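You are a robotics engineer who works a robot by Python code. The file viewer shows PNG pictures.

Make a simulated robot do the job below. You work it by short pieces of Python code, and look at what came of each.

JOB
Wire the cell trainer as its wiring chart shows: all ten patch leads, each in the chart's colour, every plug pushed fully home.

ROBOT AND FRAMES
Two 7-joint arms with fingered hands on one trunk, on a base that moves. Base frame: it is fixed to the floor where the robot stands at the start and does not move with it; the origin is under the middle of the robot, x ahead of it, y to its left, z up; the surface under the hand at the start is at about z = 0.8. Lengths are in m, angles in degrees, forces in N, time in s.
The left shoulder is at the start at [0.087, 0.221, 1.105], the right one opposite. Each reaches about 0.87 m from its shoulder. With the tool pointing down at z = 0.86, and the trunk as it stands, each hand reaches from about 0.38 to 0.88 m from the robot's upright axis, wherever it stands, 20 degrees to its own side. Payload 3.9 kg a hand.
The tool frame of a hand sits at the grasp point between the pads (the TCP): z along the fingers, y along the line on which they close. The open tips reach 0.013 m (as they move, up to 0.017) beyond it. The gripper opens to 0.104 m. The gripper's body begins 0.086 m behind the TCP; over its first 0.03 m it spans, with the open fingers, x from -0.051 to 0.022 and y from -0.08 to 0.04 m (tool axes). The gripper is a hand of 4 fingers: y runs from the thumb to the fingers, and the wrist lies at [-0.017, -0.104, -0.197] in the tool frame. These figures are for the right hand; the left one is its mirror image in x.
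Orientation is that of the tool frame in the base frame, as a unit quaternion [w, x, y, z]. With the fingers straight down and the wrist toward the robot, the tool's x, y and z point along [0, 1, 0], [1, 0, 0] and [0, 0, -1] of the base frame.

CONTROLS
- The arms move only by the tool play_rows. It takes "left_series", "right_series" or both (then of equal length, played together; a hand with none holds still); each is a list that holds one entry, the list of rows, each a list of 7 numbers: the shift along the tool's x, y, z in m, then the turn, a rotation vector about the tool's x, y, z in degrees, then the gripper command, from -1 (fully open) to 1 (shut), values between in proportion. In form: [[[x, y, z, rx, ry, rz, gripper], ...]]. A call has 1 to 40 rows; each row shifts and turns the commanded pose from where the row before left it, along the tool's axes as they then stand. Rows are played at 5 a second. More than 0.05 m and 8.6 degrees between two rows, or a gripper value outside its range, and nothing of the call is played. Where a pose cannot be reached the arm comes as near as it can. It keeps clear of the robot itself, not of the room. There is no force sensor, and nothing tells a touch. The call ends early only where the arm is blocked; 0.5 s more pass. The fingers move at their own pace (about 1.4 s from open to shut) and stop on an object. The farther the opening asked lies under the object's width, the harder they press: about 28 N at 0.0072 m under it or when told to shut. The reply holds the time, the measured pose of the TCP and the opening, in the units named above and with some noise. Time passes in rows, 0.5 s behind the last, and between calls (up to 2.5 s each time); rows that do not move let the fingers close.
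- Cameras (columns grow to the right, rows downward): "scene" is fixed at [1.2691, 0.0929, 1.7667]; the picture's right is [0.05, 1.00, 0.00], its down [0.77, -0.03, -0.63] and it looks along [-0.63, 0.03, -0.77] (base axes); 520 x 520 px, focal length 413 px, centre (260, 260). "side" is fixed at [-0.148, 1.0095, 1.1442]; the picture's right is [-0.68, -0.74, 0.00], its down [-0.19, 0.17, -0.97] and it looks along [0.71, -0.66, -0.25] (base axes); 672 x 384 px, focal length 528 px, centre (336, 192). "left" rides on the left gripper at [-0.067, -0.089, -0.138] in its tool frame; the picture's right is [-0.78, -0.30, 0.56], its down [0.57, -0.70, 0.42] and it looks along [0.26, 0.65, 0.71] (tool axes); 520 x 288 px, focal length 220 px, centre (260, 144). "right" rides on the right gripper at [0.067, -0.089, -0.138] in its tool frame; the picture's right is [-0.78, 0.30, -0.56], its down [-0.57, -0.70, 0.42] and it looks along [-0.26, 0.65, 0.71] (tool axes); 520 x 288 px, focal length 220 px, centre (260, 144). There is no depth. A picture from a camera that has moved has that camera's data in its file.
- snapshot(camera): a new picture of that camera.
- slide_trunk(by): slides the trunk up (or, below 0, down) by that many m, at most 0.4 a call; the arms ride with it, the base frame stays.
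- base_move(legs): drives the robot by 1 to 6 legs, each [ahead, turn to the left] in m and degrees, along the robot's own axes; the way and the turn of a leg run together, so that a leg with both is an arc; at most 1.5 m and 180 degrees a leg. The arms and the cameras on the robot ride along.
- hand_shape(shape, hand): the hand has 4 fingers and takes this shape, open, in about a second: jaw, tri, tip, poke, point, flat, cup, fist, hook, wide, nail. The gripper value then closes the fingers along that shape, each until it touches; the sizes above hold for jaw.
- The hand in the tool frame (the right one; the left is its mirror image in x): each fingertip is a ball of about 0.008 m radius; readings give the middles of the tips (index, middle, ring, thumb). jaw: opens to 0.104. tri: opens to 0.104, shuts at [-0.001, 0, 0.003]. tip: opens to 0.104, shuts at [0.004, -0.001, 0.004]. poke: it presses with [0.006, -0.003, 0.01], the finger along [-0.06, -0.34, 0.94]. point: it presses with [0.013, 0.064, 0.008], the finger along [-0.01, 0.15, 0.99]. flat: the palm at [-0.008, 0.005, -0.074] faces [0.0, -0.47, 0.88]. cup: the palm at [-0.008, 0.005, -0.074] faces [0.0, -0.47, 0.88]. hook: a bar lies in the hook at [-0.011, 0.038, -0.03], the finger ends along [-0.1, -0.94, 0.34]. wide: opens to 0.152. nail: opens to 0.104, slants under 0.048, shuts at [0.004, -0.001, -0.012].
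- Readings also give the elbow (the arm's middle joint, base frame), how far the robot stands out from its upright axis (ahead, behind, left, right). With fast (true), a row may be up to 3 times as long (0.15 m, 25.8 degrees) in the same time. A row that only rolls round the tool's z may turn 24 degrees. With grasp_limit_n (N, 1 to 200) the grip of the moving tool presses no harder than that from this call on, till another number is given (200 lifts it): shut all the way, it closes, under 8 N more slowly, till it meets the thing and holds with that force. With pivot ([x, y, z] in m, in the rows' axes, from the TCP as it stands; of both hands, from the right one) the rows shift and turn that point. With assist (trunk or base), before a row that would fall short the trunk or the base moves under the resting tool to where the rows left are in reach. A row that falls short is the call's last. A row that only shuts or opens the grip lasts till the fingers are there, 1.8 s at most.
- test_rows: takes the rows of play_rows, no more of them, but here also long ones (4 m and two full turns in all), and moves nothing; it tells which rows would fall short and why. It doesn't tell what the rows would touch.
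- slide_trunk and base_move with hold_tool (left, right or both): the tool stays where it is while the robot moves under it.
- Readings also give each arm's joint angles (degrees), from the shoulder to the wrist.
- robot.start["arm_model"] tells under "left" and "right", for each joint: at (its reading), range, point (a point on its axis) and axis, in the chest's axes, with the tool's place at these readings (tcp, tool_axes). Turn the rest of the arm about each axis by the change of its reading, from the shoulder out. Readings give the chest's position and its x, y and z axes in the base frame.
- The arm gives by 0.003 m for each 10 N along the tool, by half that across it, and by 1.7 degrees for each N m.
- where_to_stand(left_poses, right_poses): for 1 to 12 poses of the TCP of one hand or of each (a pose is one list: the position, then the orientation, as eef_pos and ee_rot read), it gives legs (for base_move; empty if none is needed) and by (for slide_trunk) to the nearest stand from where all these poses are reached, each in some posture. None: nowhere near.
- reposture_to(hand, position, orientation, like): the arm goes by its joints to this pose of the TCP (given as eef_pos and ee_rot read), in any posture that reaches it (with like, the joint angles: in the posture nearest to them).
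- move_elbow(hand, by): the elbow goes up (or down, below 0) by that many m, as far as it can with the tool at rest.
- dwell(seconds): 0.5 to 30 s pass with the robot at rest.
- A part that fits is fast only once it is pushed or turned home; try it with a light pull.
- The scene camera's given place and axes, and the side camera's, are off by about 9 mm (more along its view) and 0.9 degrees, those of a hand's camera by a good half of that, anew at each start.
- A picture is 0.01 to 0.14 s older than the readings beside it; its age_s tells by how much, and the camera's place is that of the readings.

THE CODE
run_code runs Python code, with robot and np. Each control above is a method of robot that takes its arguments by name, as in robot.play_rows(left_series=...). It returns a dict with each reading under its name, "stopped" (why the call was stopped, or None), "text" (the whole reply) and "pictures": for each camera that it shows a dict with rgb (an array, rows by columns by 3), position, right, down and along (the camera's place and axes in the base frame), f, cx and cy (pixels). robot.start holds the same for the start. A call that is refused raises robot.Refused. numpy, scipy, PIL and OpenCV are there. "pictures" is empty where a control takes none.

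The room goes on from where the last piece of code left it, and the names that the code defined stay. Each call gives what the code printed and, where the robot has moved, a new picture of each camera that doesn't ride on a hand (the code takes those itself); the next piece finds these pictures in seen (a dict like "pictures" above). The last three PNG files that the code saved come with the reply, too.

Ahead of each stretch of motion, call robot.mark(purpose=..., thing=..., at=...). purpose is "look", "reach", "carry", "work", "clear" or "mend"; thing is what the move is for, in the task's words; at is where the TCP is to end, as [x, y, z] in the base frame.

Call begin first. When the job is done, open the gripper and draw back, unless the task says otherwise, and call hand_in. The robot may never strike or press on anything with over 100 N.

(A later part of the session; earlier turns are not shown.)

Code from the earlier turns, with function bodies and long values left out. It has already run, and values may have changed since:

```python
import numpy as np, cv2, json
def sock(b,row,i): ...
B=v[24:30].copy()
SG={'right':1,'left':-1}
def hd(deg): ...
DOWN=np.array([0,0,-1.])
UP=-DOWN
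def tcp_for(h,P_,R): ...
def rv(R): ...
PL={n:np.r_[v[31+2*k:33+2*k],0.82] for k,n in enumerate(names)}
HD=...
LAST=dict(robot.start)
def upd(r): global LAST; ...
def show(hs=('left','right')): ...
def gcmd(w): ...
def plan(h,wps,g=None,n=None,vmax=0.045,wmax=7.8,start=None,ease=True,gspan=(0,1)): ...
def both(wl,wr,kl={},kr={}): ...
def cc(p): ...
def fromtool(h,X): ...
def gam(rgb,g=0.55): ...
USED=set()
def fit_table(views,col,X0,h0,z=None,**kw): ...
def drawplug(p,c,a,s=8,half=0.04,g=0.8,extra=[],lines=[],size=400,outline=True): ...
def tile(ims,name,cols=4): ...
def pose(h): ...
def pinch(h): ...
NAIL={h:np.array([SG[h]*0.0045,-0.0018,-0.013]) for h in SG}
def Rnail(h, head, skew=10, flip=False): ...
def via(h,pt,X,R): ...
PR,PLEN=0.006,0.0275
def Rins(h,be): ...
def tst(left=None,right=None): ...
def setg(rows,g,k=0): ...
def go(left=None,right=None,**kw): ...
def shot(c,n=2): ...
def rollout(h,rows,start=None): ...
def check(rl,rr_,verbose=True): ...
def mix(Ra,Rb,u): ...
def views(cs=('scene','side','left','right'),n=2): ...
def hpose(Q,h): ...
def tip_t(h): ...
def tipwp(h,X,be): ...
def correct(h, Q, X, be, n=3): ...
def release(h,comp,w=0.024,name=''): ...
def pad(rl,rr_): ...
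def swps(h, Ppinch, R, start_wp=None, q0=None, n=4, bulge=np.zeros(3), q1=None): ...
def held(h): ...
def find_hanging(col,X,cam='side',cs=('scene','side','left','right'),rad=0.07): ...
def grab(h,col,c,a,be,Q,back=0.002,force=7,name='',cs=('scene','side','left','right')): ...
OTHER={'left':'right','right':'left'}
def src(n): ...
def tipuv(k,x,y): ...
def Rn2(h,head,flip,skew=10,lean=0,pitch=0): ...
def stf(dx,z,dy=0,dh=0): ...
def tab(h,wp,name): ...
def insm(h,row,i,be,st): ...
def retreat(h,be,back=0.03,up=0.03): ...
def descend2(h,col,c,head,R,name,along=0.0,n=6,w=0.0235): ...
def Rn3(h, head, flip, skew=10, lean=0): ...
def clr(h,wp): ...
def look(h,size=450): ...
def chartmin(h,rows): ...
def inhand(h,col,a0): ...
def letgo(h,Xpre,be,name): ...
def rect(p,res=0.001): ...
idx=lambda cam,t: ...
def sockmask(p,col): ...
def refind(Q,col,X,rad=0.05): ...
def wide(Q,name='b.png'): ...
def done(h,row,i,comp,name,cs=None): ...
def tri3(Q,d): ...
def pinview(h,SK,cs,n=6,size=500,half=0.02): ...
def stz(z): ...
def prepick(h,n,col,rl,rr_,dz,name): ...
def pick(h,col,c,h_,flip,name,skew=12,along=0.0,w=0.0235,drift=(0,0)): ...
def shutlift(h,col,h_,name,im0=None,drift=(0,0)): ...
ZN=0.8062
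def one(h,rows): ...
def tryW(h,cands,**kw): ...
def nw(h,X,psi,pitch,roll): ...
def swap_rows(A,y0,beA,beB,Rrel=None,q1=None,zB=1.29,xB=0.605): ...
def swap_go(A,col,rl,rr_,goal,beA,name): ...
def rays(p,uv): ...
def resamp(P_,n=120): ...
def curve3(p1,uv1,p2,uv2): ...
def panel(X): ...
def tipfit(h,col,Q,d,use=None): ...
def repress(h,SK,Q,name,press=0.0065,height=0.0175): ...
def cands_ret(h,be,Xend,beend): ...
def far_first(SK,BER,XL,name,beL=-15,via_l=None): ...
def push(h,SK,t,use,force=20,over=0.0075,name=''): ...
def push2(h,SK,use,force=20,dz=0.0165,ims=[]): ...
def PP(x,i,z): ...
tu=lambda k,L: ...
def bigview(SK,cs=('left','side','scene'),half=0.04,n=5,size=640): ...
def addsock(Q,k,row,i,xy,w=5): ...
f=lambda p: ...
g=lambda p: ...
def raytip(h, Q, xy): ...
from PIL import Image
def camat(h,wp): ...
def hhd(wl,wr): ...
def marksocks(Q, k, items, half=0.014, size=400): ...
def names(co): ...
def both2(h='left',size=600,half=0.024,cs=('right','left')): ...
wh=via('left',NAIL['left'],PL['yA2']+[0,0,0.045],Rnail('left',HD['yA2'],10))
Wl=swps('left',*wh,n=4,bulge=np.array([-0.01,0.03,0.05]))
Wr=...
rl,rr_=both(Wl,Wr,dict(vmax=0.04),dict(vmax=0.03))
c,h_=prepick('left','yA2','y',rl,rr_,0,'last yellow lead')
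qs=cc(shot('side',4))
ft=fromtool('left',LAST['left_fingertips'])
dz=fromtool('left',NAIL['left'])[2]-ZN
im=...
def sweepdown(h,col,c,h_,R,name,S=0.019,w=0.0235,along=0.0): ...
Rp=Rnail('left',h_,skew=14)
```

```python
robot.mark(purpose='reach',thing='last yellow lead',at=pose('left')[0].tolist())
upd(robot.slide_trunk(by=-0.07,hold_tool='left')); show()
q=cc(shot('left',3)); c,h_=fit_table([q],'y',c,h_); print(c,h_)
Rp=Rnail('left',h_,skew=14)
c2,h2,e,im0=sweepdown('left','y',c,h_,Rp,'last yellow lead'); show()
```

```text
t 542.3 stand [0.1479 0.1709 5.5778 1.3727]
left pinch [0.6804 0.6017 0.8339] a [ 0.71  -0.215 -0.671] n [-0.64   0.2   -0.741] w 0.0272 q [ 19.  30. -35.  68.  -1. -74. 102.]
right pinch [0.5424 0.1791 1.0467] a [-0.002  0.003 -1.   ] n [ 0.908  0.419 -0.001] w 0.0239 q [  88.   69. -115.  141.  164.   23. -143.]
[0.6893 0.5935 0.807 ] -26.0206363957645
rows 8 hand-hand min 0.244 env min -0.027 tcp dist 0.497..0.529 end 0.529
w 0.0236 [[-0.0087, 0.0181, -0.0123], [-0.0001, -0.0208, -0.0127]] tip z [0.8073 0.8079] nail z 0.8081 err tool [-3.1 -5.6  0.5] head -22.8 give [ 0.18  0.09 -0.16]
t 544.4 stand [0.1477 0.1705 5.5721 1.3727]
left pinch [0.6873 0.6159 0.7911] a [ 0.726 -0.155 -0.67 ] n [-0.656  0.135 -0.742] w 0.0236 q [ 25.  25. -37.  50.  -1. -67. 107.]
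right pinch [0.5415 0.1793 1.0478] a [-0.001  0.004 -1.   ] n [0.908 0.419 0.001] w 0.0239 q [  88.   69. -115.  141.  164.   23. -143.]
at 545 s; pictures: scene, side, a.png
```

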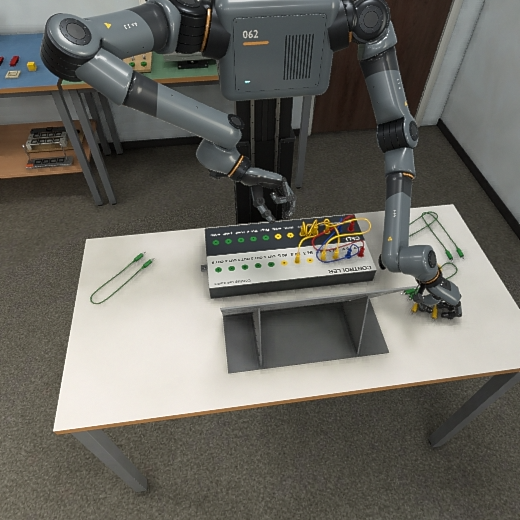

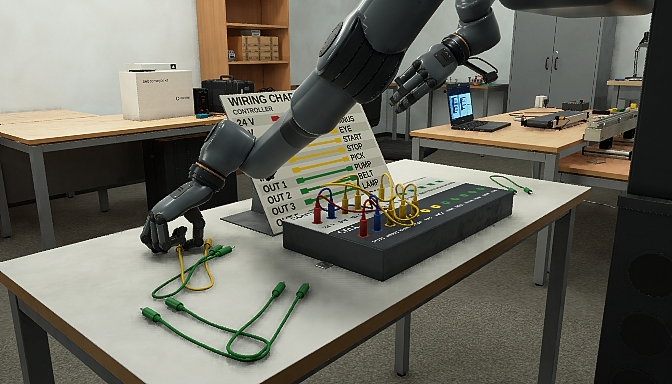

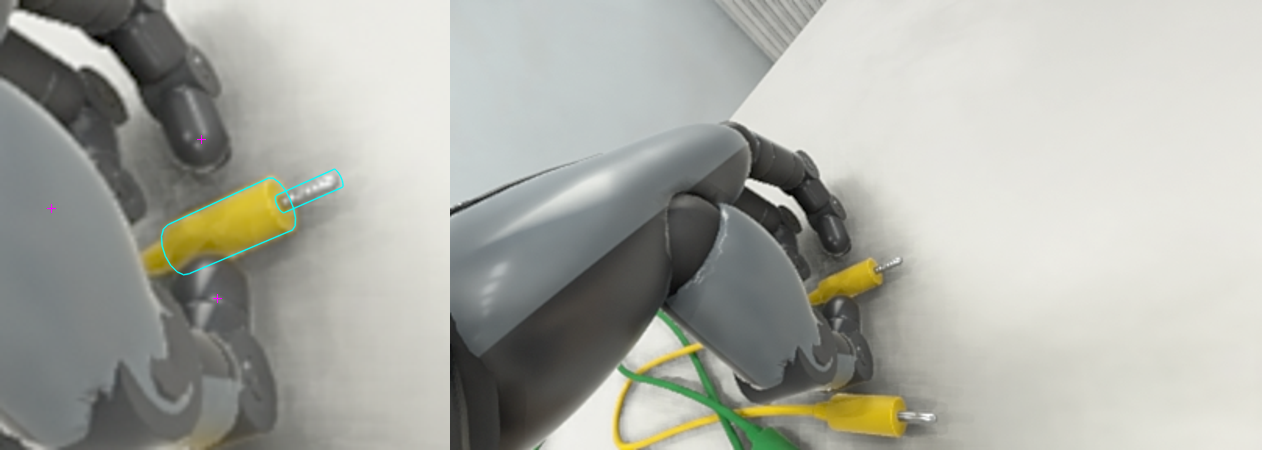

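```python
ok=shutlift('left','y',h2,'last yellow lead',im0); print(ok); show(); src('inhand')
```

```text
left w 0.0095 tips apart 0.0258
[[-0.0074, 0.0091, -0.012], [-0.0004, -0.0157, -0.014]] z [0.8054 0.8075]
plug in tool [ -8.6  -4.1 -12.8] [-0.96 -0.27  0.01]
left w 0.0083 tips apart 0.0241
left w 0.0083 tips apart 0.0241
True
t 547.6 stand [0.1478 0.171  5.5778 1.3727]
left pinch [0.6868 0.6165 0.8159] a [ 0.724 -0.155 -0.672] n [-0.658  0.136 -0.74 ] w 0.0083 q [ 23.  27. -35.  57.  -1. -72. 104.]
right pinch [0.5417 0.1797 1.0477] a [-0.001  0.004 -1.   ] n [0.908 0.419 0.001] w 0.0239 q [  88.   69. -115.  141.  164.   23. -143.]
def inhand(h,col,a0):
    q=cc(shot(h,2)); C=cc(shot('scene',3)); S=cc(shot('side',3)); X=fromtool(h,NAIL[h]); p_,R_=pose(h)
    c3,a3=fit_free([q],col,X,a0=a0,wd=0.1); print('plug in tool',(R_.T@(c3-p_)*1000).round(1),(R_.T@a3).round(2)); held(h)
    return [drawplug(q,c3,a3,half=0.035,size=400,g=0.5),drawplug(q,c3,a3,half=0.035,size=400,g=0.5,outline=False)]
at 548 s; pictures: scene, side, a.png
```

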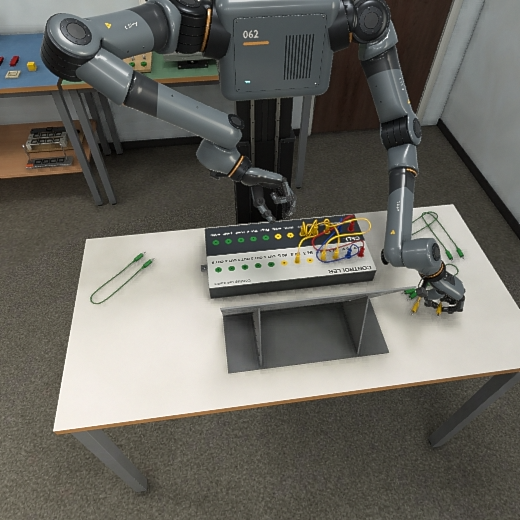

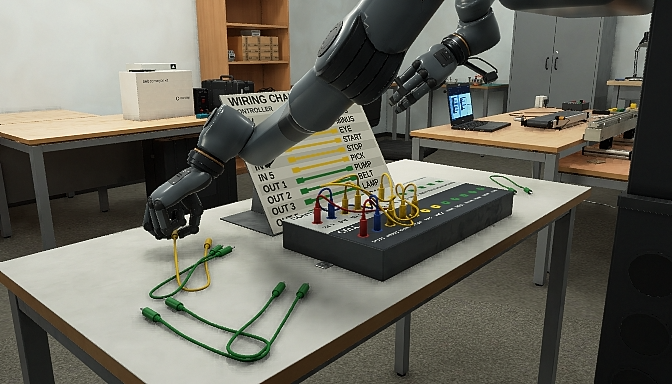

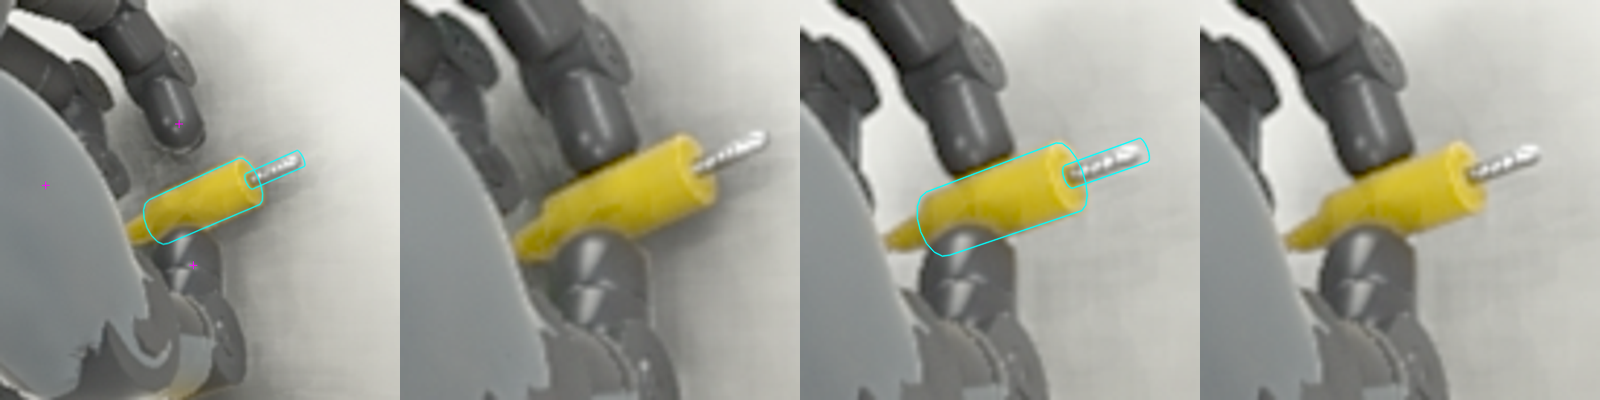

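```python
cands=[[nw('left',[0.675,0.61,0.885],62,1,-15),nw('left',[0.64,0.60,0.97],ps,3,-38)] for ps in (30,20,40)]
W,rows=tryW('left',cands,vmax=0.02,wmax=6); print(len(rows),chartmin('left',rows))
robot.mark(purpose='carry',thing='last yellow lead',at=tcp_for('left',*W[-1]).tolist())
r=go(rows,None); held('left'); show()
def piles(Xp=(0.62,0.62,0.85),half=0.17):
    Qs=views(('scene','side'),n=2); tile([drawplug(Qs[k],np.array(Xp),DOWN,half=half,g=0.8,size=600,outline=False) for k in Qs],'a.png'); return Qs
Qs=piles()
```

```text
12 0.036
left w 0.0082 tips apart 0.0241
t 550.5 stand [0.1479 0.171  5.5778 1.3727]
left pinch [0.6474 0.5981 0.9524] a [ 0.506 -0.86  -0.068] n [ 0.018  0.089 -0.996] w 0.0082 q [ -9.  66. -28.  99.  24. -10.  87.]
right pinch [0.5418 0.1797 1.0477] a [-0.001  0.004 -1.   ] n [0.908 0.419 0.001] w 0.0239 q [  88.   69. -115.  141.  164.   23. -143.]
at 551 s; pictures: scene, side, a.png
```

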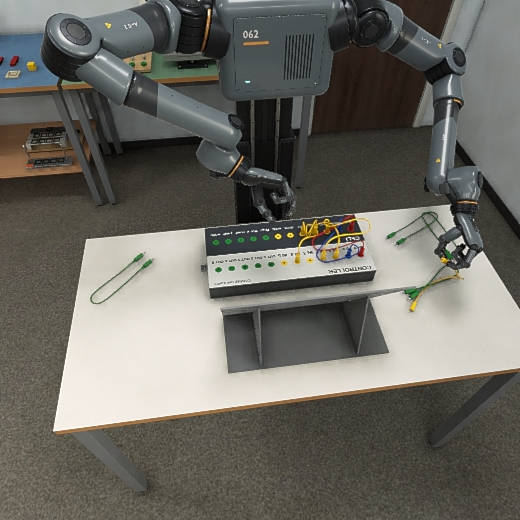

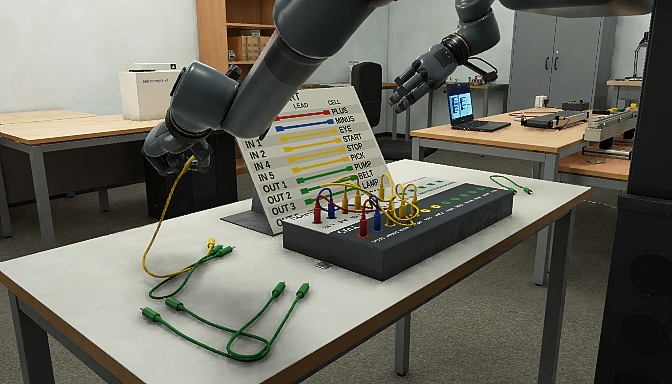

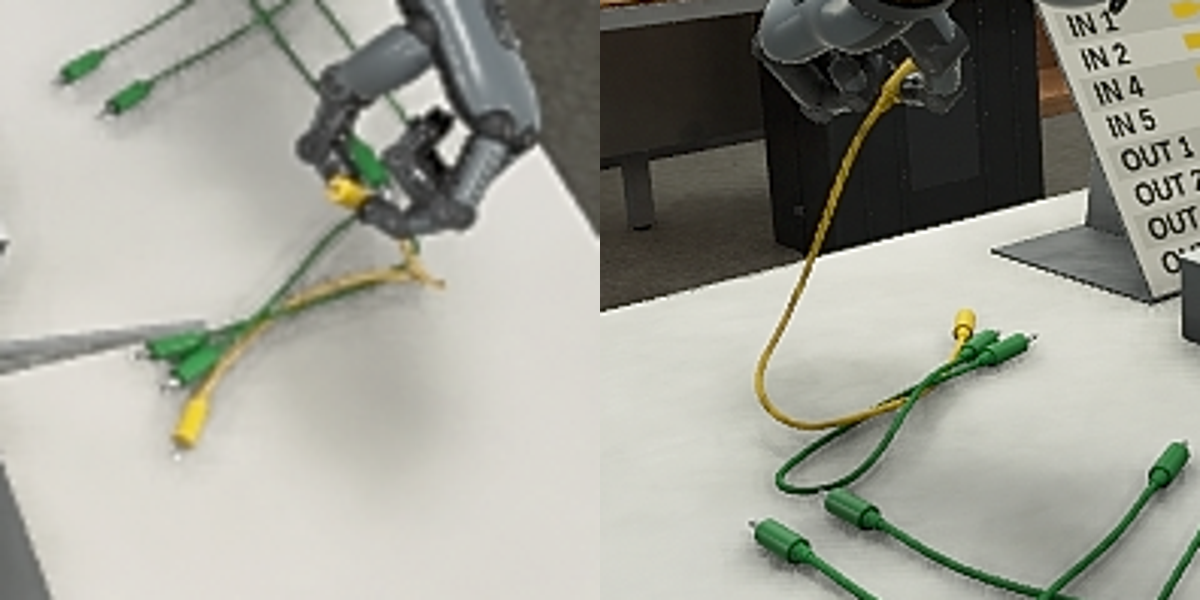

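```python
robot.mark(purpose='carry',thing='last yellow lead',at=[0.62,0.58,1.25])
upd(robot.slide_trunk(by=0.07)); held('left')
cands=[[nw('left',[0.635,0.60,1.10],ps1,8,-55),nw('left',[0.625,0.585,1.18],ps2,10,-62),nw('left',[0.62,0.56,1.27],ps3,10,-62)] for ps1,ps2,ps3 in ((10,-5,-15),(15,5,-5),(0,-15,-25))]
W,rows=tryW('left',cands,vmax=0.022,wmax=6); print(len(rows),chartmin('left',rows))
r=go(rows,None); held('left'); show(); Qs=piles((0.62,0.6,0.92),0.2)
```

```text
left w 0.0082 tips apart 0.0241
15 0.159
left w 0.0079 tips apart 0.0230
t 555.3 stand [0.147  0.1723 5.5778 1.4436]
left pinch [0.6235 0.5488 1.2588] a [-0.301 -0.891  0.339] n [ 0.068 -0.374 -0.925] w 0.0079 q [ 31.  92. -63.  84.   6.  65. 125.]
right pinch [0.5424 0.1787 1.1153] a [-0.003  0.001 -1.   ] n [ 0.908  0.42  -0.002] w 0.0239 q [  88.   69. -115.  141.  164.   23. -143.]
at 558 s; pictures: scene, side, a.png
```

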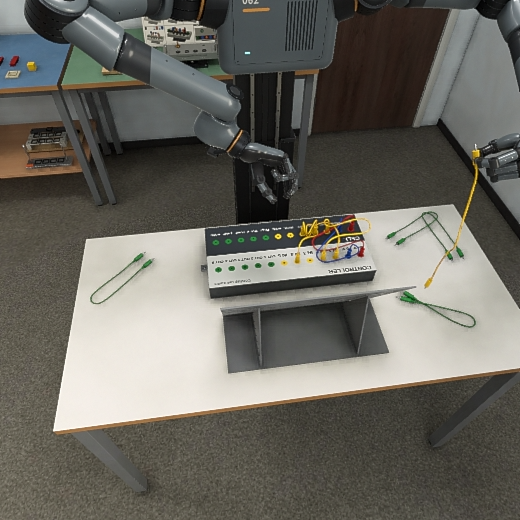

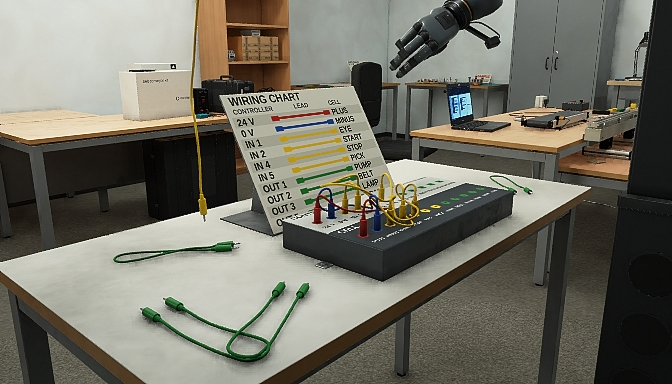

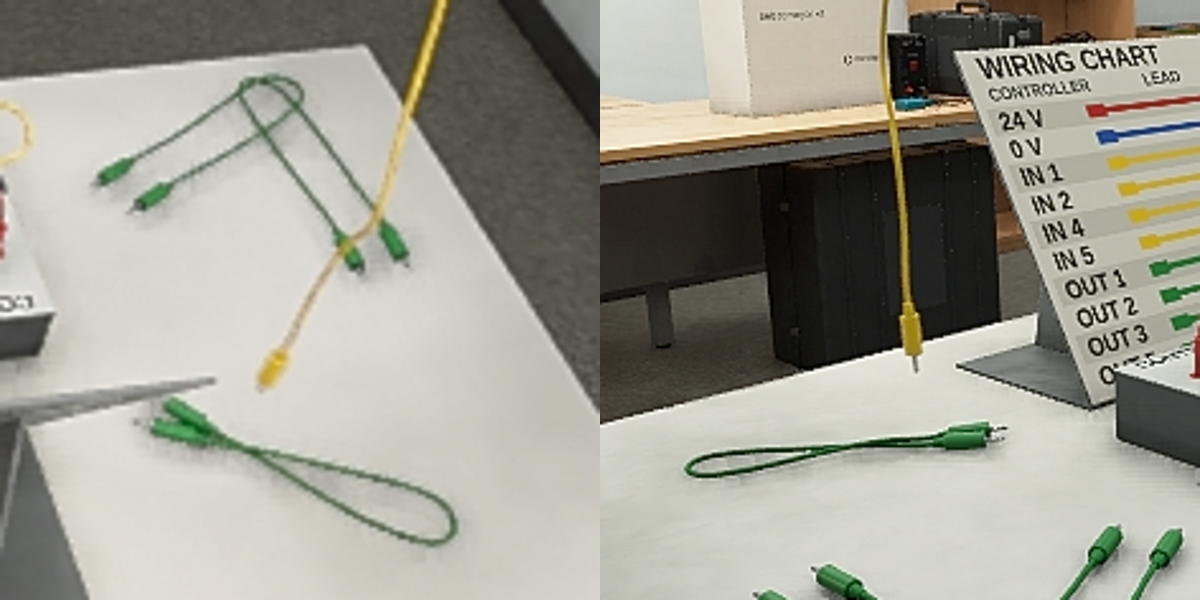

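```python
ims=inhand('left','y',pose('left')[1]@np.array([-0.96,-0.27,0])); tile(ims,'a.png')
XH=np.array([0.65,0.245,1.46])
cands=[[nw('left',[0.625,0.51,1.35],p1,10,-62),nw('left',[0.64,0.39,1.43],p2,10,-62),nw('left',XH,p3,10,-62)] for p1,p2,p3 in ((-22,-32,-42),(-20,-28,-35),(-25,-38,-50))]
W,rows=tryW('left',cands,vmax=0.028,wmax=6); print(len(rows),check(rows,[])[:2])
```

```text
plug in tool [-10.5  -6.5 -15.7] [-0.95 -0.25 -0.16]
left w 0.0079 tips apart 0.0230
rows 16 hand-hand min 0.255 env min 0.236 tcp dist 0.356..0.411 end 0.356
16 (np.float64(0.25493246576620987), np.float64(0.2359735968400766))
at 558 s; pictures: scene, side, a.png
```

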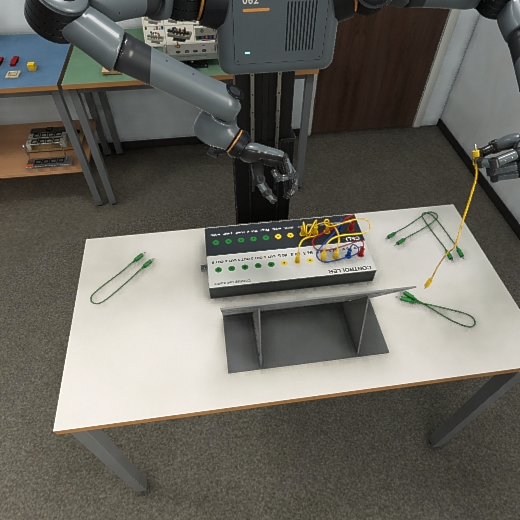

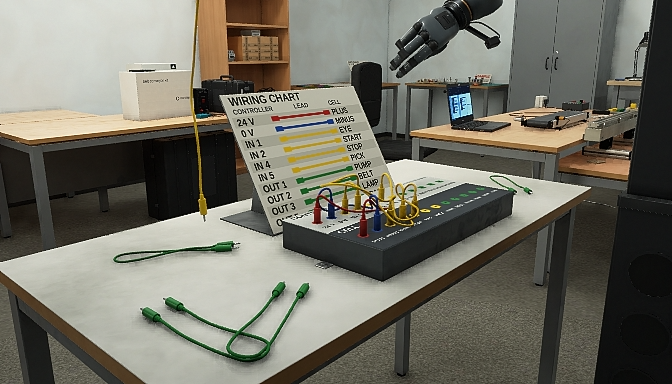

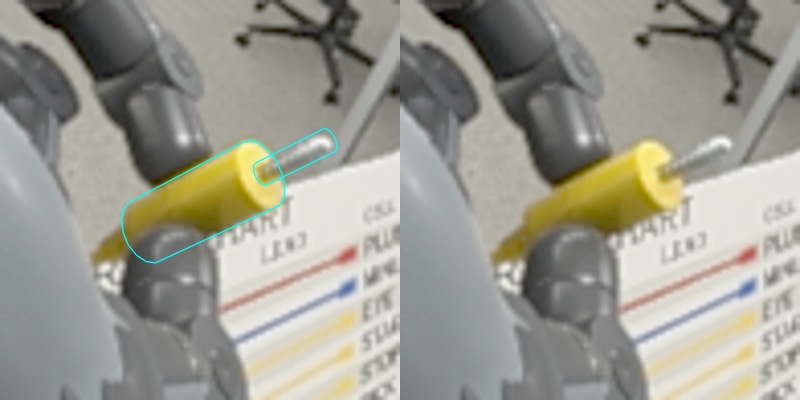

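```python
robot.mark(purpose='carry',thing='last yellow lead',at=tcp_for('left',*W[-1]).tolist())
r=go(rows,None); held('left'); show()
Q,c,a,ims=find_hanging('y',XH+[0.0,0,-0.385],cs=('scene','side','right')); tile(ims,'a.png')
```

```text
left w 0.0066 tips apart 0.0234
t 561.2 stand [0.1472 0.1705 5.5721 1.4403]
left pinch [0.6439 0.2323 1.4452] a [-0.672 -0.66   0.335] n [-0.105 -0.364 -0.926] w 0.0066 q [ 70.  68. -66.  93. -16.  56. 163.]
right pinch [0.5425 0.1785 1.1152] a [-0.003  0.001 -1.   ] n [ 0.908  0.42  -0.002] w 0.0239 q [  88.   70. -115.  141.  164.   23. -143.]
settled after 6
score 2.7 [0.6726 0.2362 1.0761] [-0.083  -0.0378 -0.9958]
at 563 s; pictures: scene, side, a.png
```

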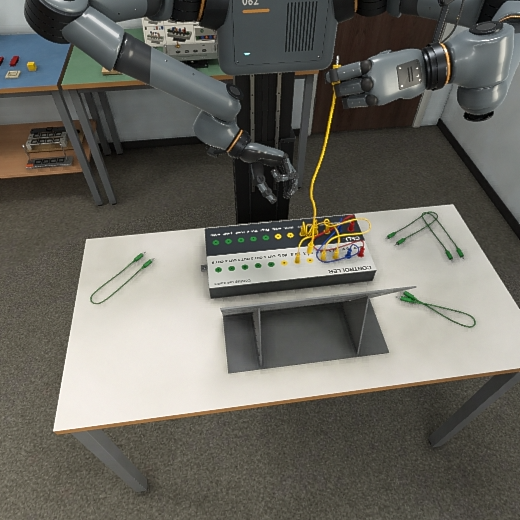

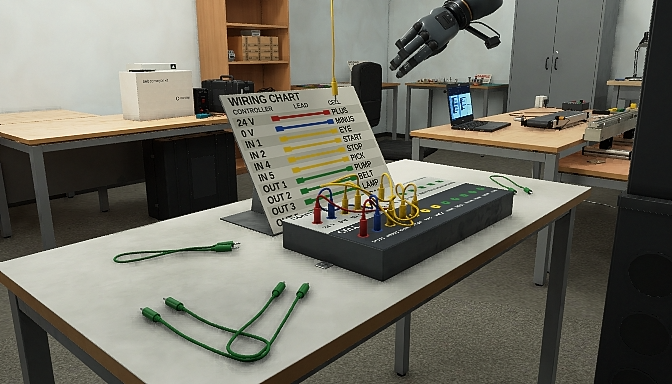

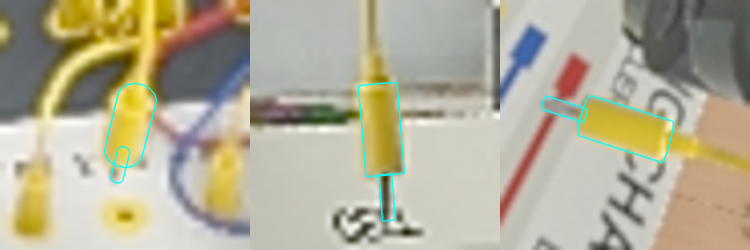

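```python
Q,ok=grab('right','y',c,a,35,Q,name='hanging plug of the last yellow lead',cs=('scene','side','right')); print(ok); held('left'); show()
if ok: rl,rr_,goal,ok2=swap_rows('left',0.235,-20,30,xB=0.615); print(ok2)
```

```text
w 0.0347 err tool [-0.   3.5  2.9] n 2.1 a [-0.073 -0.001 -0.997]
0.0 [[0.0069, 0.0059, 0.004], [-0.0107, 0.0077, 0.005], [-0.0009, -0.0138, 0.0034]]
right c [-2.1 -1.4  7. ] alpha 52.0 ay -1.1 grip above base 15.8 tip [15.  -1.9 28.9] a_w [ 0.075  0.047 -0.996]
True
left w 0.0066 tips apart 0.0234
t 567.1 stand [0.147  0.1706 5.5778 1.44  ]
left pinch [0.6457 0.2319 1.4458] a [-0.671 -0.662  0.334] n [-0.103 -0.363 -0.926] w 0.0066 q [ 70.  68. -66.  93. -16.  56. 163.]
right pinch [0.6738 0.2398 1.0762] a [-0.079 -0.037 -0.996] n [ 0.818  0.569 -0.085] w 0.0 q [  83.   52. -105.  109.  137.   -4. -113.]
left goal q [ 31.  53. -68.  89. -47.  22.  29.] via [[0.68, 0.24, 1.32], [0.69, 0.25, 1.2], [0.69, 0.26, 1.1]] clear [0.27 0.15 0.08]
rows 19 hand-hand min 0.083 env min 0.067 tcp dist 0.185..0.357 end 0.285
ok
True
at 567 s; pictures: scene, side, a.png
```

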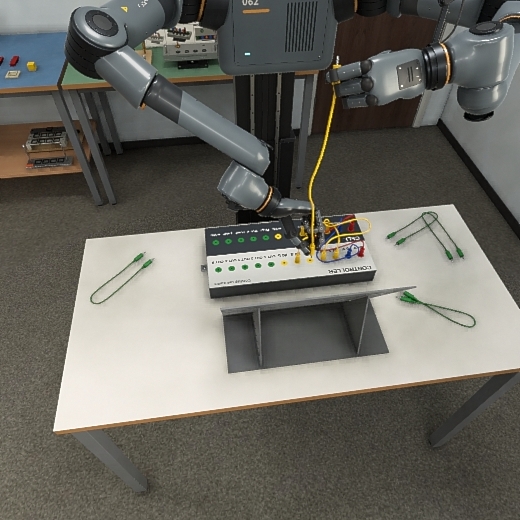

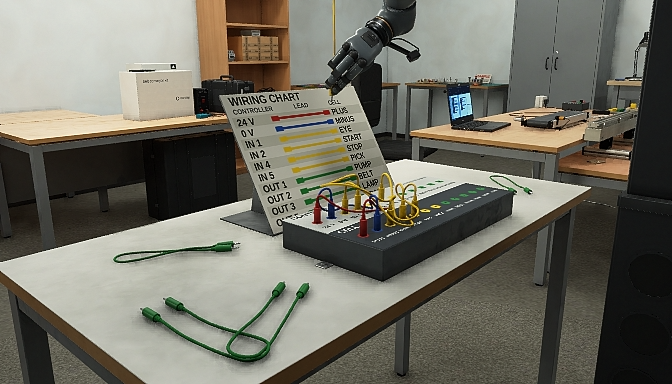

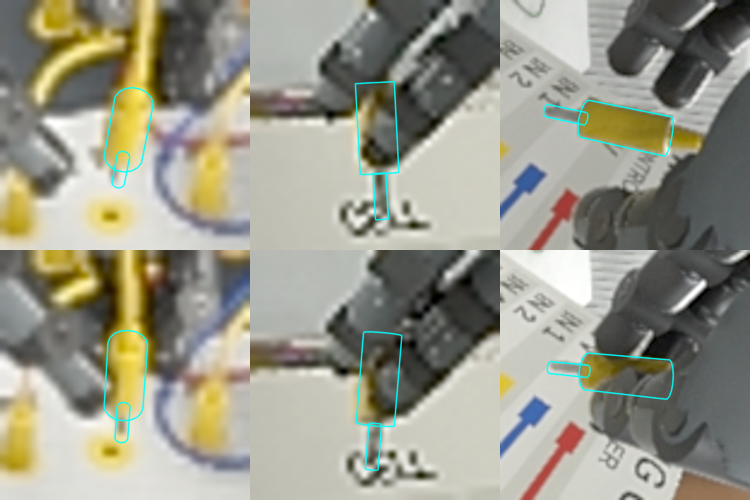

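```python
Q,c,a=swap_go('left','y',rl,rr_,goal,-20,'last yellow lead'); show()
```

```text
left w 0.0064 tips apart 0.0226
t 571.4 stand [0.1475 0.1712 5.5778 1.442 ]
left pinch [0.6661 0.2693 1.0149] a [-0.002 -0.004 -1.   ] n [ 0.939 -0.345 -0.   ] w 0.0064 q [ 27.  51. -61.  88. -57.  26.  35.]
right pinch [0.6153 0.2339 1.2898] a [-0.002  0.001 -1.   ] n [ 0.865  0.503 -0.002] w 0.0 q [ 134.   65. -126.  137.  154.    6.  -99.]
rows 7 hand-hand min 0.140 env min 0.071 tcp dist 0.282..0.305 end 0.305
settled after 4
score 3.01 [0.613  0.2595 0.9973] [ 0.0034  0.0342 -0.9994]
t 576.8 stand [0.1471 0.1716 5.5778 1.442 ]
left pinch [0.5578 0.3006 0.9988] a [-0.001 -0.002 -1.   ] n [ 0.938 -0.345 -0.001] w 0.1012 q [  8.  61. -56. 104. -56.  21.  25.]
right pinch [0.6151 0.2341 1.2899] a [-0.002  0.001 -1.   ] n [ 0.864  0.503 -0.002] w 0.0 q [ 134.   65. -126.  137.  154.    6.  -99.]
at 577 s; pictures: scene, side, a.png
```

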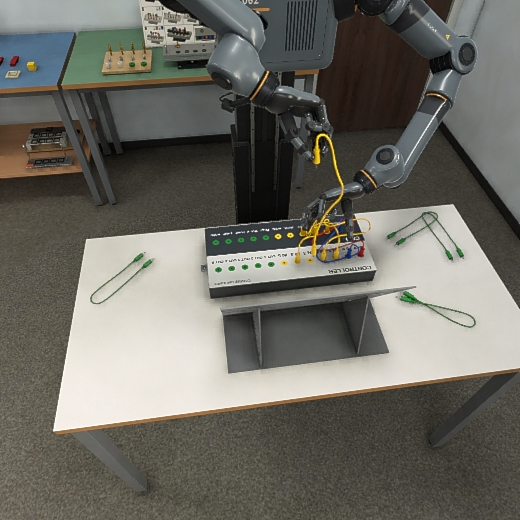

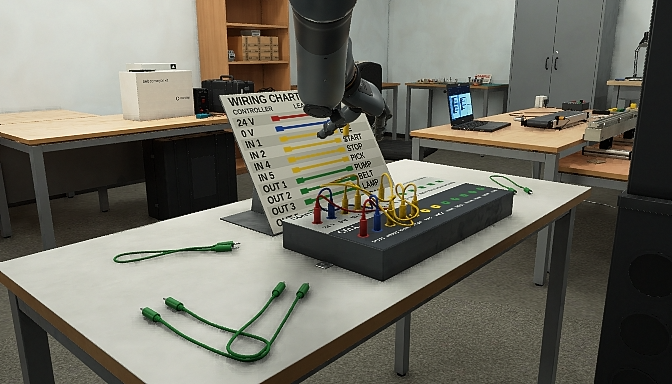

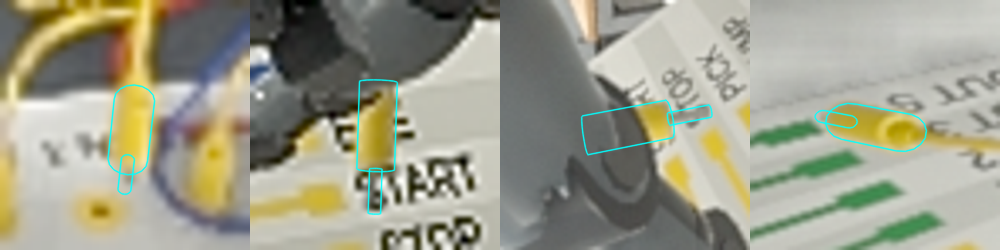

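```python
Q,ok=grab('left','y',c,a,-20,Q,back=0.001,name='second plug of the last yellow lead'); print(ok); show()
```

```text
w 0.0379 err tool [-0.3 -3.4  0.8] n 0.4 a [-0.007  0.043 -0.999]
0.0014 [[-0.0074, 0.0058, 0.0033], [0.0103, 0.0077, 0.0039], [0.0004, -0.0135, 0.0034]]
left c [ 2.5 -3.1  3.5] alpha 49.8 ay -2.3 grip above base 12.9 tip [-15.4  -4.2  24.7] a_w [ 0.143  0.026 -0.989]
True
t 581.0 stand [0.1472 0.1716 5.5778 1.442 ]
left pinch [0.6131 0.2624 0.9968] a [ 0.002  0.036 -0.999] n [ 0.939 -0.344 -0.011] w 0.0014 q [ 24.  55. -66.  96. -61.  18.  38.]
right pinch [0.6152 0.234  1.2898] a [-0.002  0.001 -1.   ] n [ 0.864  0.503 -0.002] w 0.0 q [ 134.   65. -126.  137.  154.    6.  -99.]
at 581 s; pictures: scene, side, a.png
```

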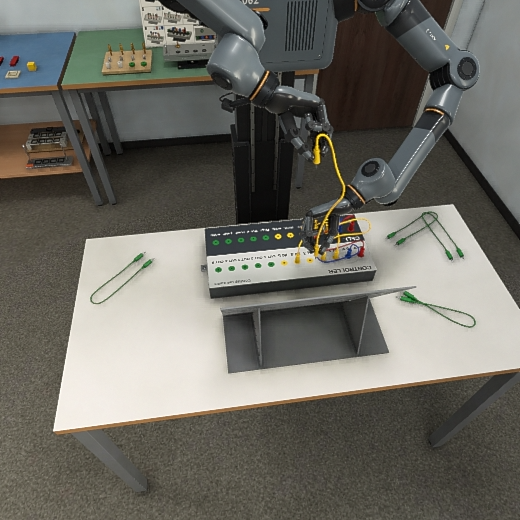

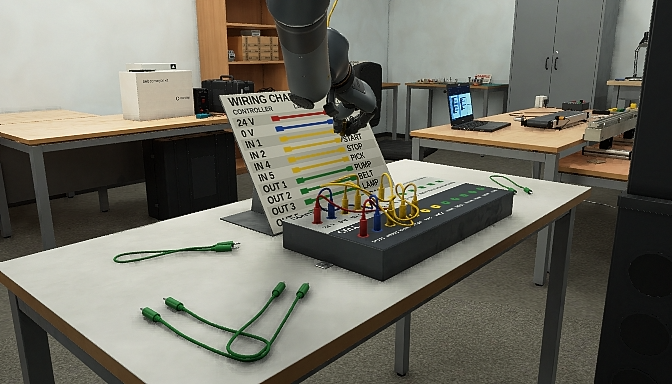

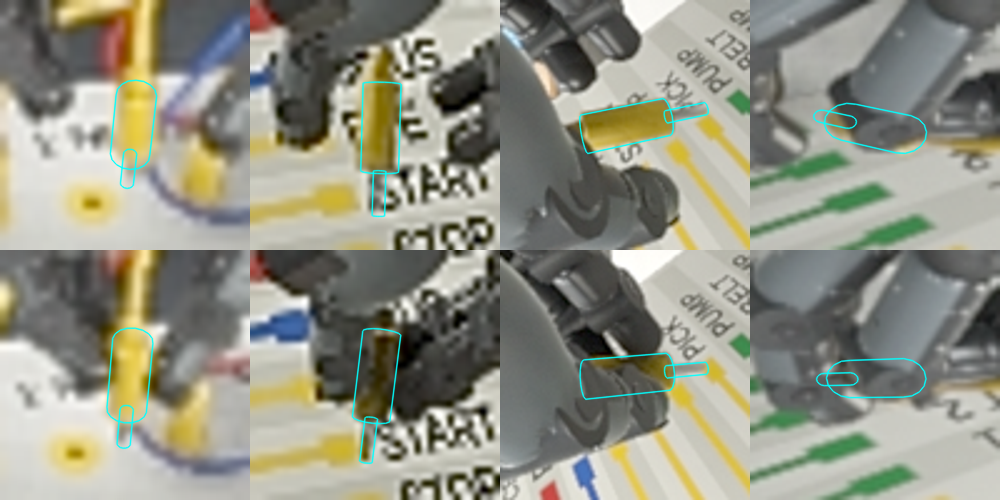

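```python
SK=sock(B,0,6); print(SK,sock(B,1,5))
Q=far_first(SK,40,(0.52,0.39,1.04),'yellow plug to IN 5',beL=-20,via_l=[0.57,0.35,1.02])
```

```text
[0.5346 0.1994 0.8551] [0.4262 0.2277 0.8551]
Traceback (most recent call last):
  File "code252", line 2, in <module>
    Q=far_first(SK,40,(0.52,0.39,1.04),'yellow plug to IN 5',beL=-20,via_l=[0.57,0.35,1.02])
  File "code193", line 6, in far_first
    rl=plan('left',wl,vmax=0.032); rr_=plan('right',wr,n=len(rl)+2); rl,rr_=pad(rl,rr_); hh,env,dd=check(rl,rr_); print(np.round(dd,2))
                                       ~~~~^^^^^^^^^^^^^^^^^^^^^^^^
  File "code14", line 22, in plan
    assert n>=nmin,(n,nmin)
           ^^^^^^^
AssertionError: (9, 11)
at 581 s; pictures: none, as the robot has not moved
```

```python
def plan_first(h,SK,be,wo,mid=None,vo=0.034,vh=0.036):
    o=OTHER[h]; P_=pinch(h); s=SG[h]
    mid=[[(P_[0]+SK[0])/2-0.005,(P_[1]+SK[1])/2-s*0.01,max(0.95,(P_[2]+SK[2])/2-0.03)]] if mid is None else mid
    wh=[tipwp(h,m,be) for m in mid]+[tipwp(h,SK+[0.003,-s*0.002,0.06],be),tipwp(h,SK+[0,0,0.025],be),tipwp(h,SK+[0,0,0.005],be)]
    ro=plan(o,wo,vmax=vo); rh=plan(h,wh,vmax=vh)
    if len(rh)<len(ro)+2: rh=plan(h,wh,n=len(ro)+2)
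    rl,rr_=pad(ro,rh) if h=='right' else pad(rh,ro); hh,env,dd=check(rl,rr_); print(np.round(dd,2),tst(rl,rr_))
    return rl,rr_,tcp_for(h,*wh[-1]),(hh>0.025 and max(dd)<0.315)
def go_first(h,SK,pl_,name,cs=None):
    rl,rr_,at,ok=pl_
    if not ok: print('NOT PLAYED'); return None
    robot.mark(purpose='carry',thing=name,at=at.tolist()); r=go(rl,rr_); show()
    return pinview(h,SK,cs or (h,'side','scene',OTHER[h]),n=3,size=420,half=0.022)
pl_=plan_first('right',SK,40,[(np.array([0.58,0.35,1.02]),Rins('left',-20)),(np.array([0.52,0.39,1.04]),Rins('left',-20))]); print(pl_[3])
```

```text
rows 13 hand-hand min 0.083 env min 0.017 tcp dist 0.196..0.274 end 0.246
[0.27 0.24 0.22 0.21 0.2  0.2  0.2  0.2  0.2  0.21 0.23 0.24 0.25] ok
True
at 581 s; pictures: scene, side
```

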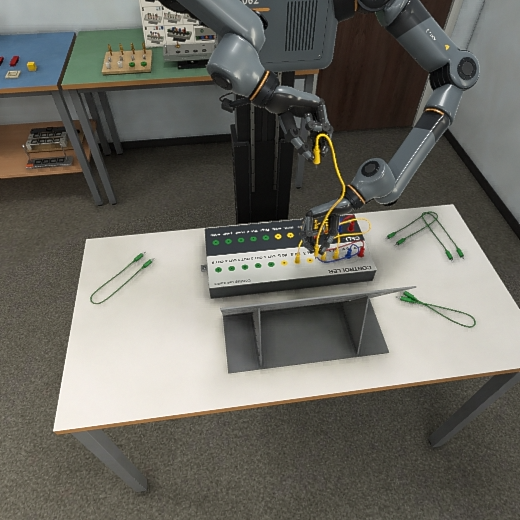

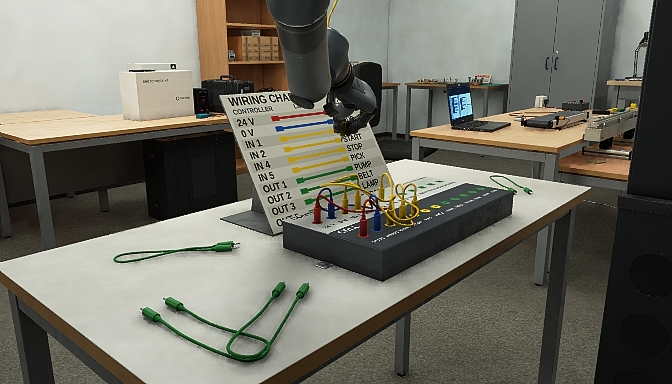

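```python
Q=go_first('right',SK,pl_,'yellow plug to IN 5')
```

```text
t 584.2 stand [0.1471 0.1717 5.5778 1.4418]
left pinch [0.5208 0.3902 1.0425] a [ 0.004  0.003 -1.   ] n [ 0.941 -0.34   0.002] w 0.0013 q [-11.  75. -38. 113. -42.  29.  12.]
right pinch [0.5309 0.2007 0.891 ] a [-0.143 -0.098 -0.985] n [ 0.758  0.629 -0.172] w 0.0 q [  58.   44. -113.  104.  110.    7. -108.]
at 584 s; pictures: scene, side, a.png
```

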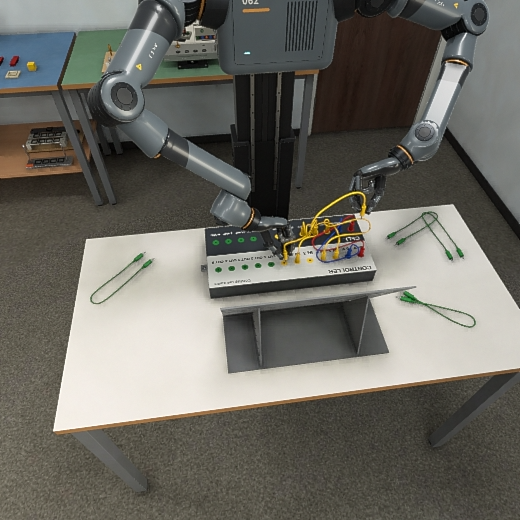

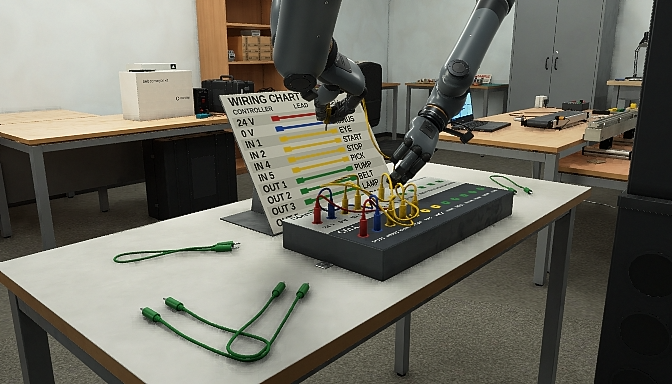

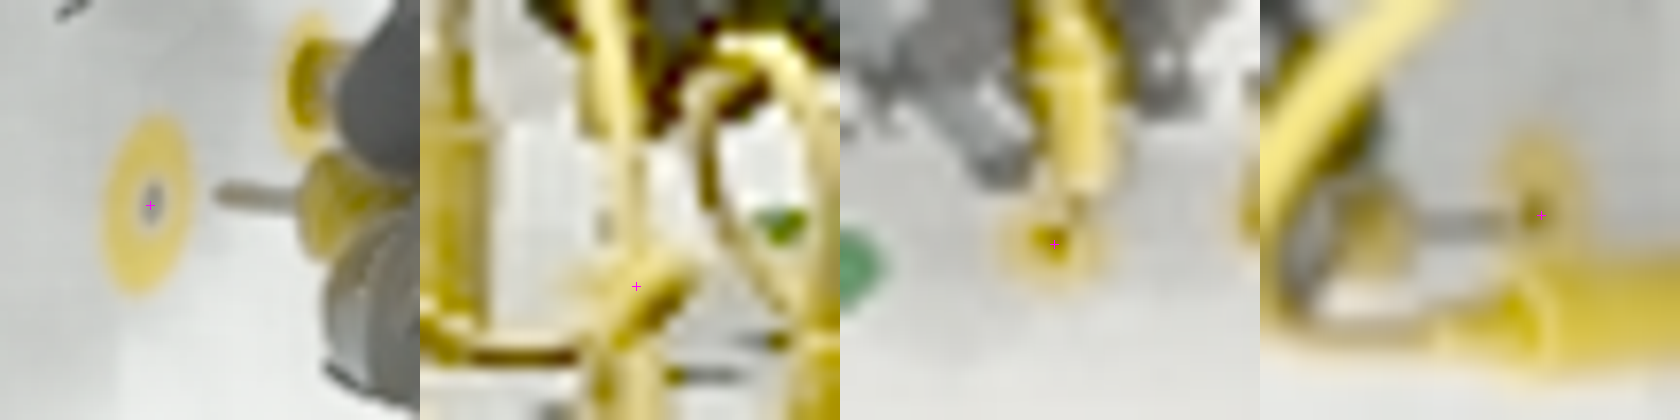

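```python
addsock(Q,'left',0,6,(1535,213)); addsock(Q,'right',0,6,(152,204))
c,a,t=tipfit('right','y',Q,{'right':(218,192),'left':(1506,226)},['right','left','scene'])
```

```text
reg left 10 [-0.6  1.5 -0.4] [0.01 0.13 0.03] rms 0.06
reg right 10 [-1.3  0.4 -0.9] [-0.07  0.03  0.05] rms 0.1
right c [-3.4 -1.7  6.8] alpha 56.3 ay 2.1 grip above base 15.2 tip [12.  -0.7 29.8] a_w [ 0.025  0.088 -0.996]
tip - socket [-0.6  3.8  5.9] by tips alone [-0.7  3.8  5.9] [ 0.04  0.07  0.08 -0.14]
at 584 s; pictures: b.png
```

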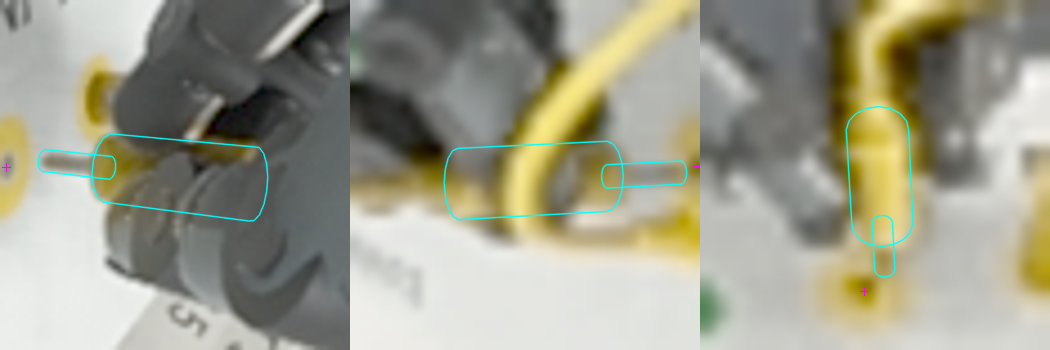

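```python
rows=correct('right',Q,SK+[0,0,0.003],40,n=2); robot.mark(purpose='carry',thing='yellow plug to IN 5',at=rollout('right',rows)[-1][0].tolist())
r=go(None,rows); Q=pinview('right',SK,('right','left','scene'),n=3,size=500,half=0.02)
tp,R=hpose(Q,'right'); t=tp+R@tip_t('right'); print((t-SK)*1000)
```

```text
[-0.179  -0.3734  3.3717]
at 586 s; pictures: scene, side, a.png
```

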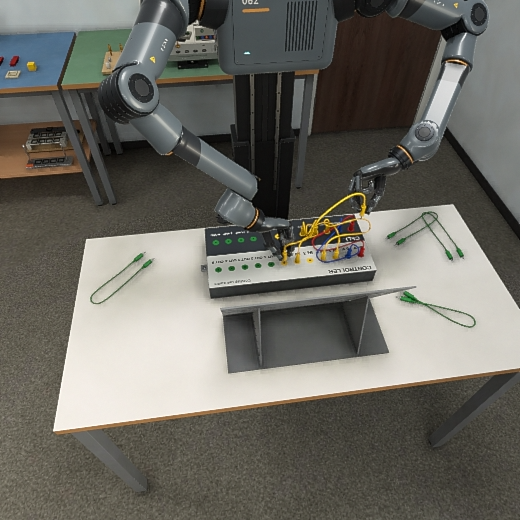

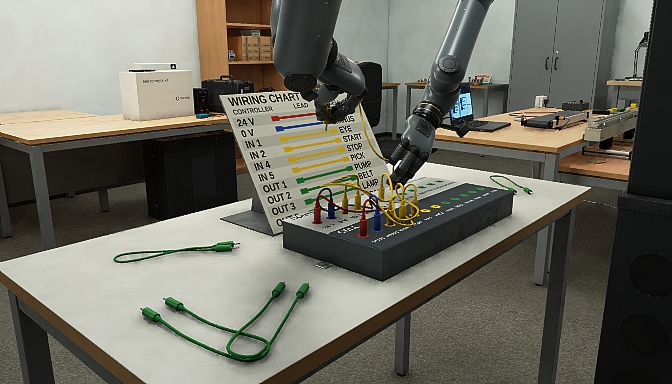

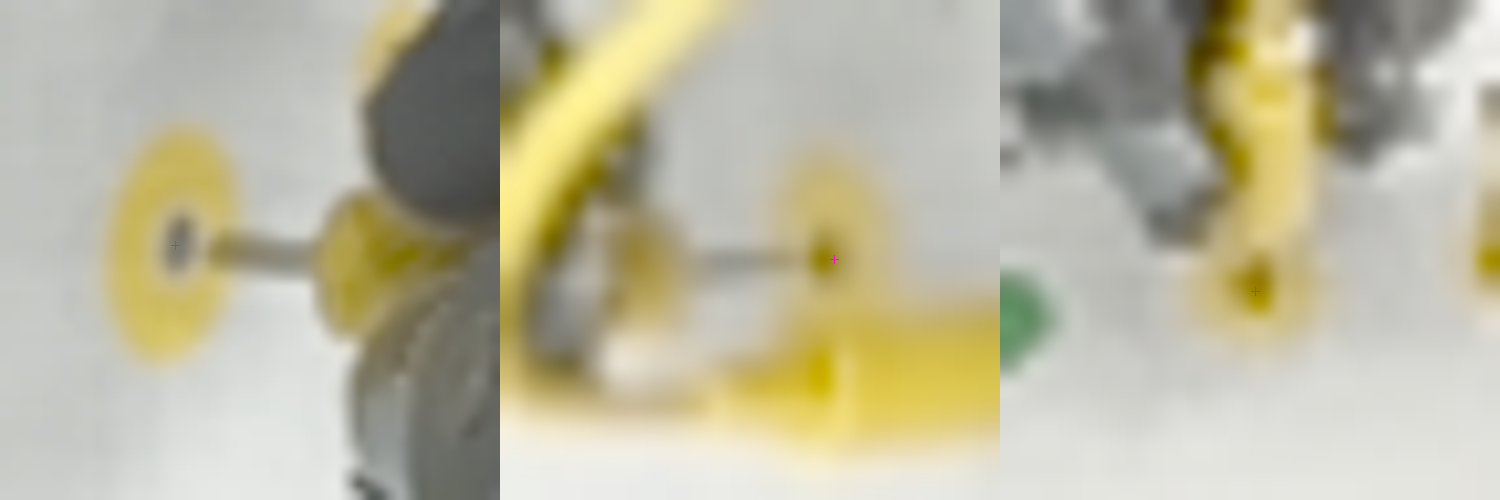

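```python
Q,comp=push('right',SK,t,['right','left'],name='yellow plug into IN 5'); print(comp)
tp,R=hpose(Q,'right'); print((tp+R@tip_t('right')-SK)*1000)
```

```text
finger shift 0.0019
tip by hand pose [ 0.4 -0.2 -4.3]
[[0.0077, 0.0039, 0.0031], [-0.0108, 0.0076, 0.0059], [-0.0009, -0.0121, 0.0026]]
moved [ -0.6  -0.5 -11. ] of 0.0165
0.005476684547531627
[ -0.0169  -0.1004 -14.9974]
at 589 s; pictures: scene, side, a.png
```

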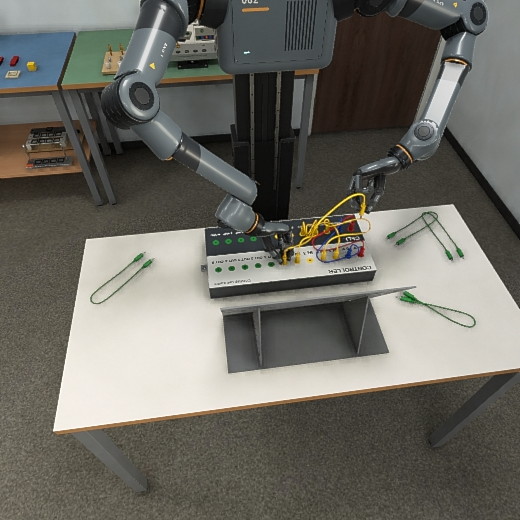

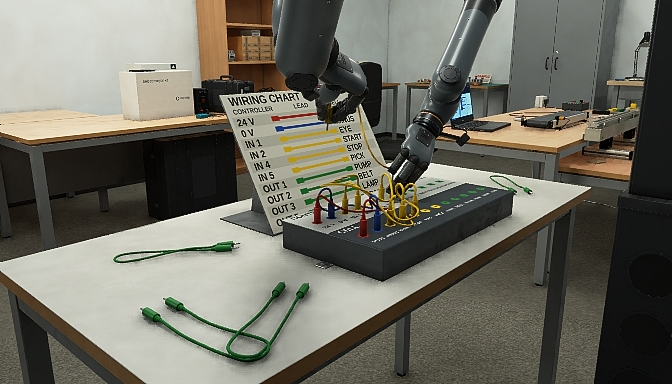

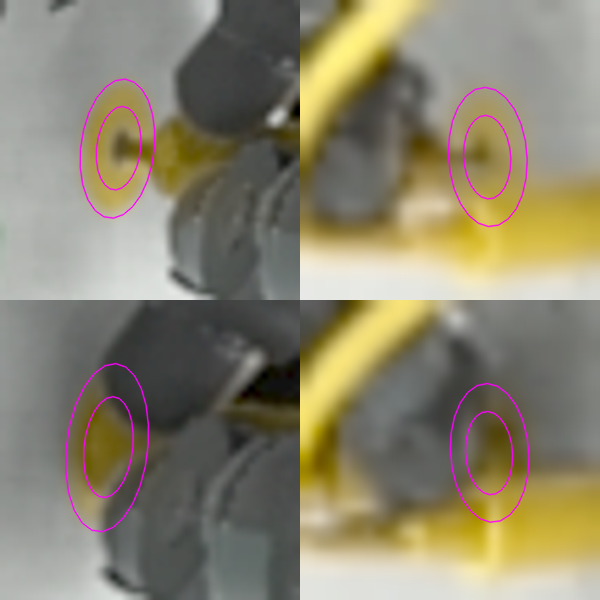

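```python
def seat(Q,row,i,size=400,half=0.028):
    S_=sock(B,row,i); tile([drawplug(Q[k],S_+[0,0,PLEN/2],DOWN,half=half,g=0.55,size=size,outline=o) for o in (False,True) for k in Q],'a.png',len(Q))
release('right',comp,name='yellow plug in IN 5'); USED.add((0,6)); Q=views(('right','left','side'),n=3); seat(Q,0,6); show()
Image.fromarray(gam(Q['left']['rgb'],0.7)).resize((1560,864),Image.BICUBIC).save('b.png')
```

```text
rose [1.8 0.4 0.7] 0.0262
t 590.8 stand [0.1467 0.1716 5.5721 1.4416]
left pinch [0.5208 0.3909 1.0421] a [ 0.004  0.004 -1.   ] n [ 0.94  -0.34   0.002] w 0.0013 q [-11.  75. -38. 113. -42.  29.  12.]
right pinch [0.5327 0.1998 0.8709] a [-0.167 -0.184 -0.969] n [ 0.741  0.624 -0.246] w 0.0262 q [  64.   38. -119.  100.  118.    7. -108.]
at 591 s; pictures: scene, side, a.png, b.png
```

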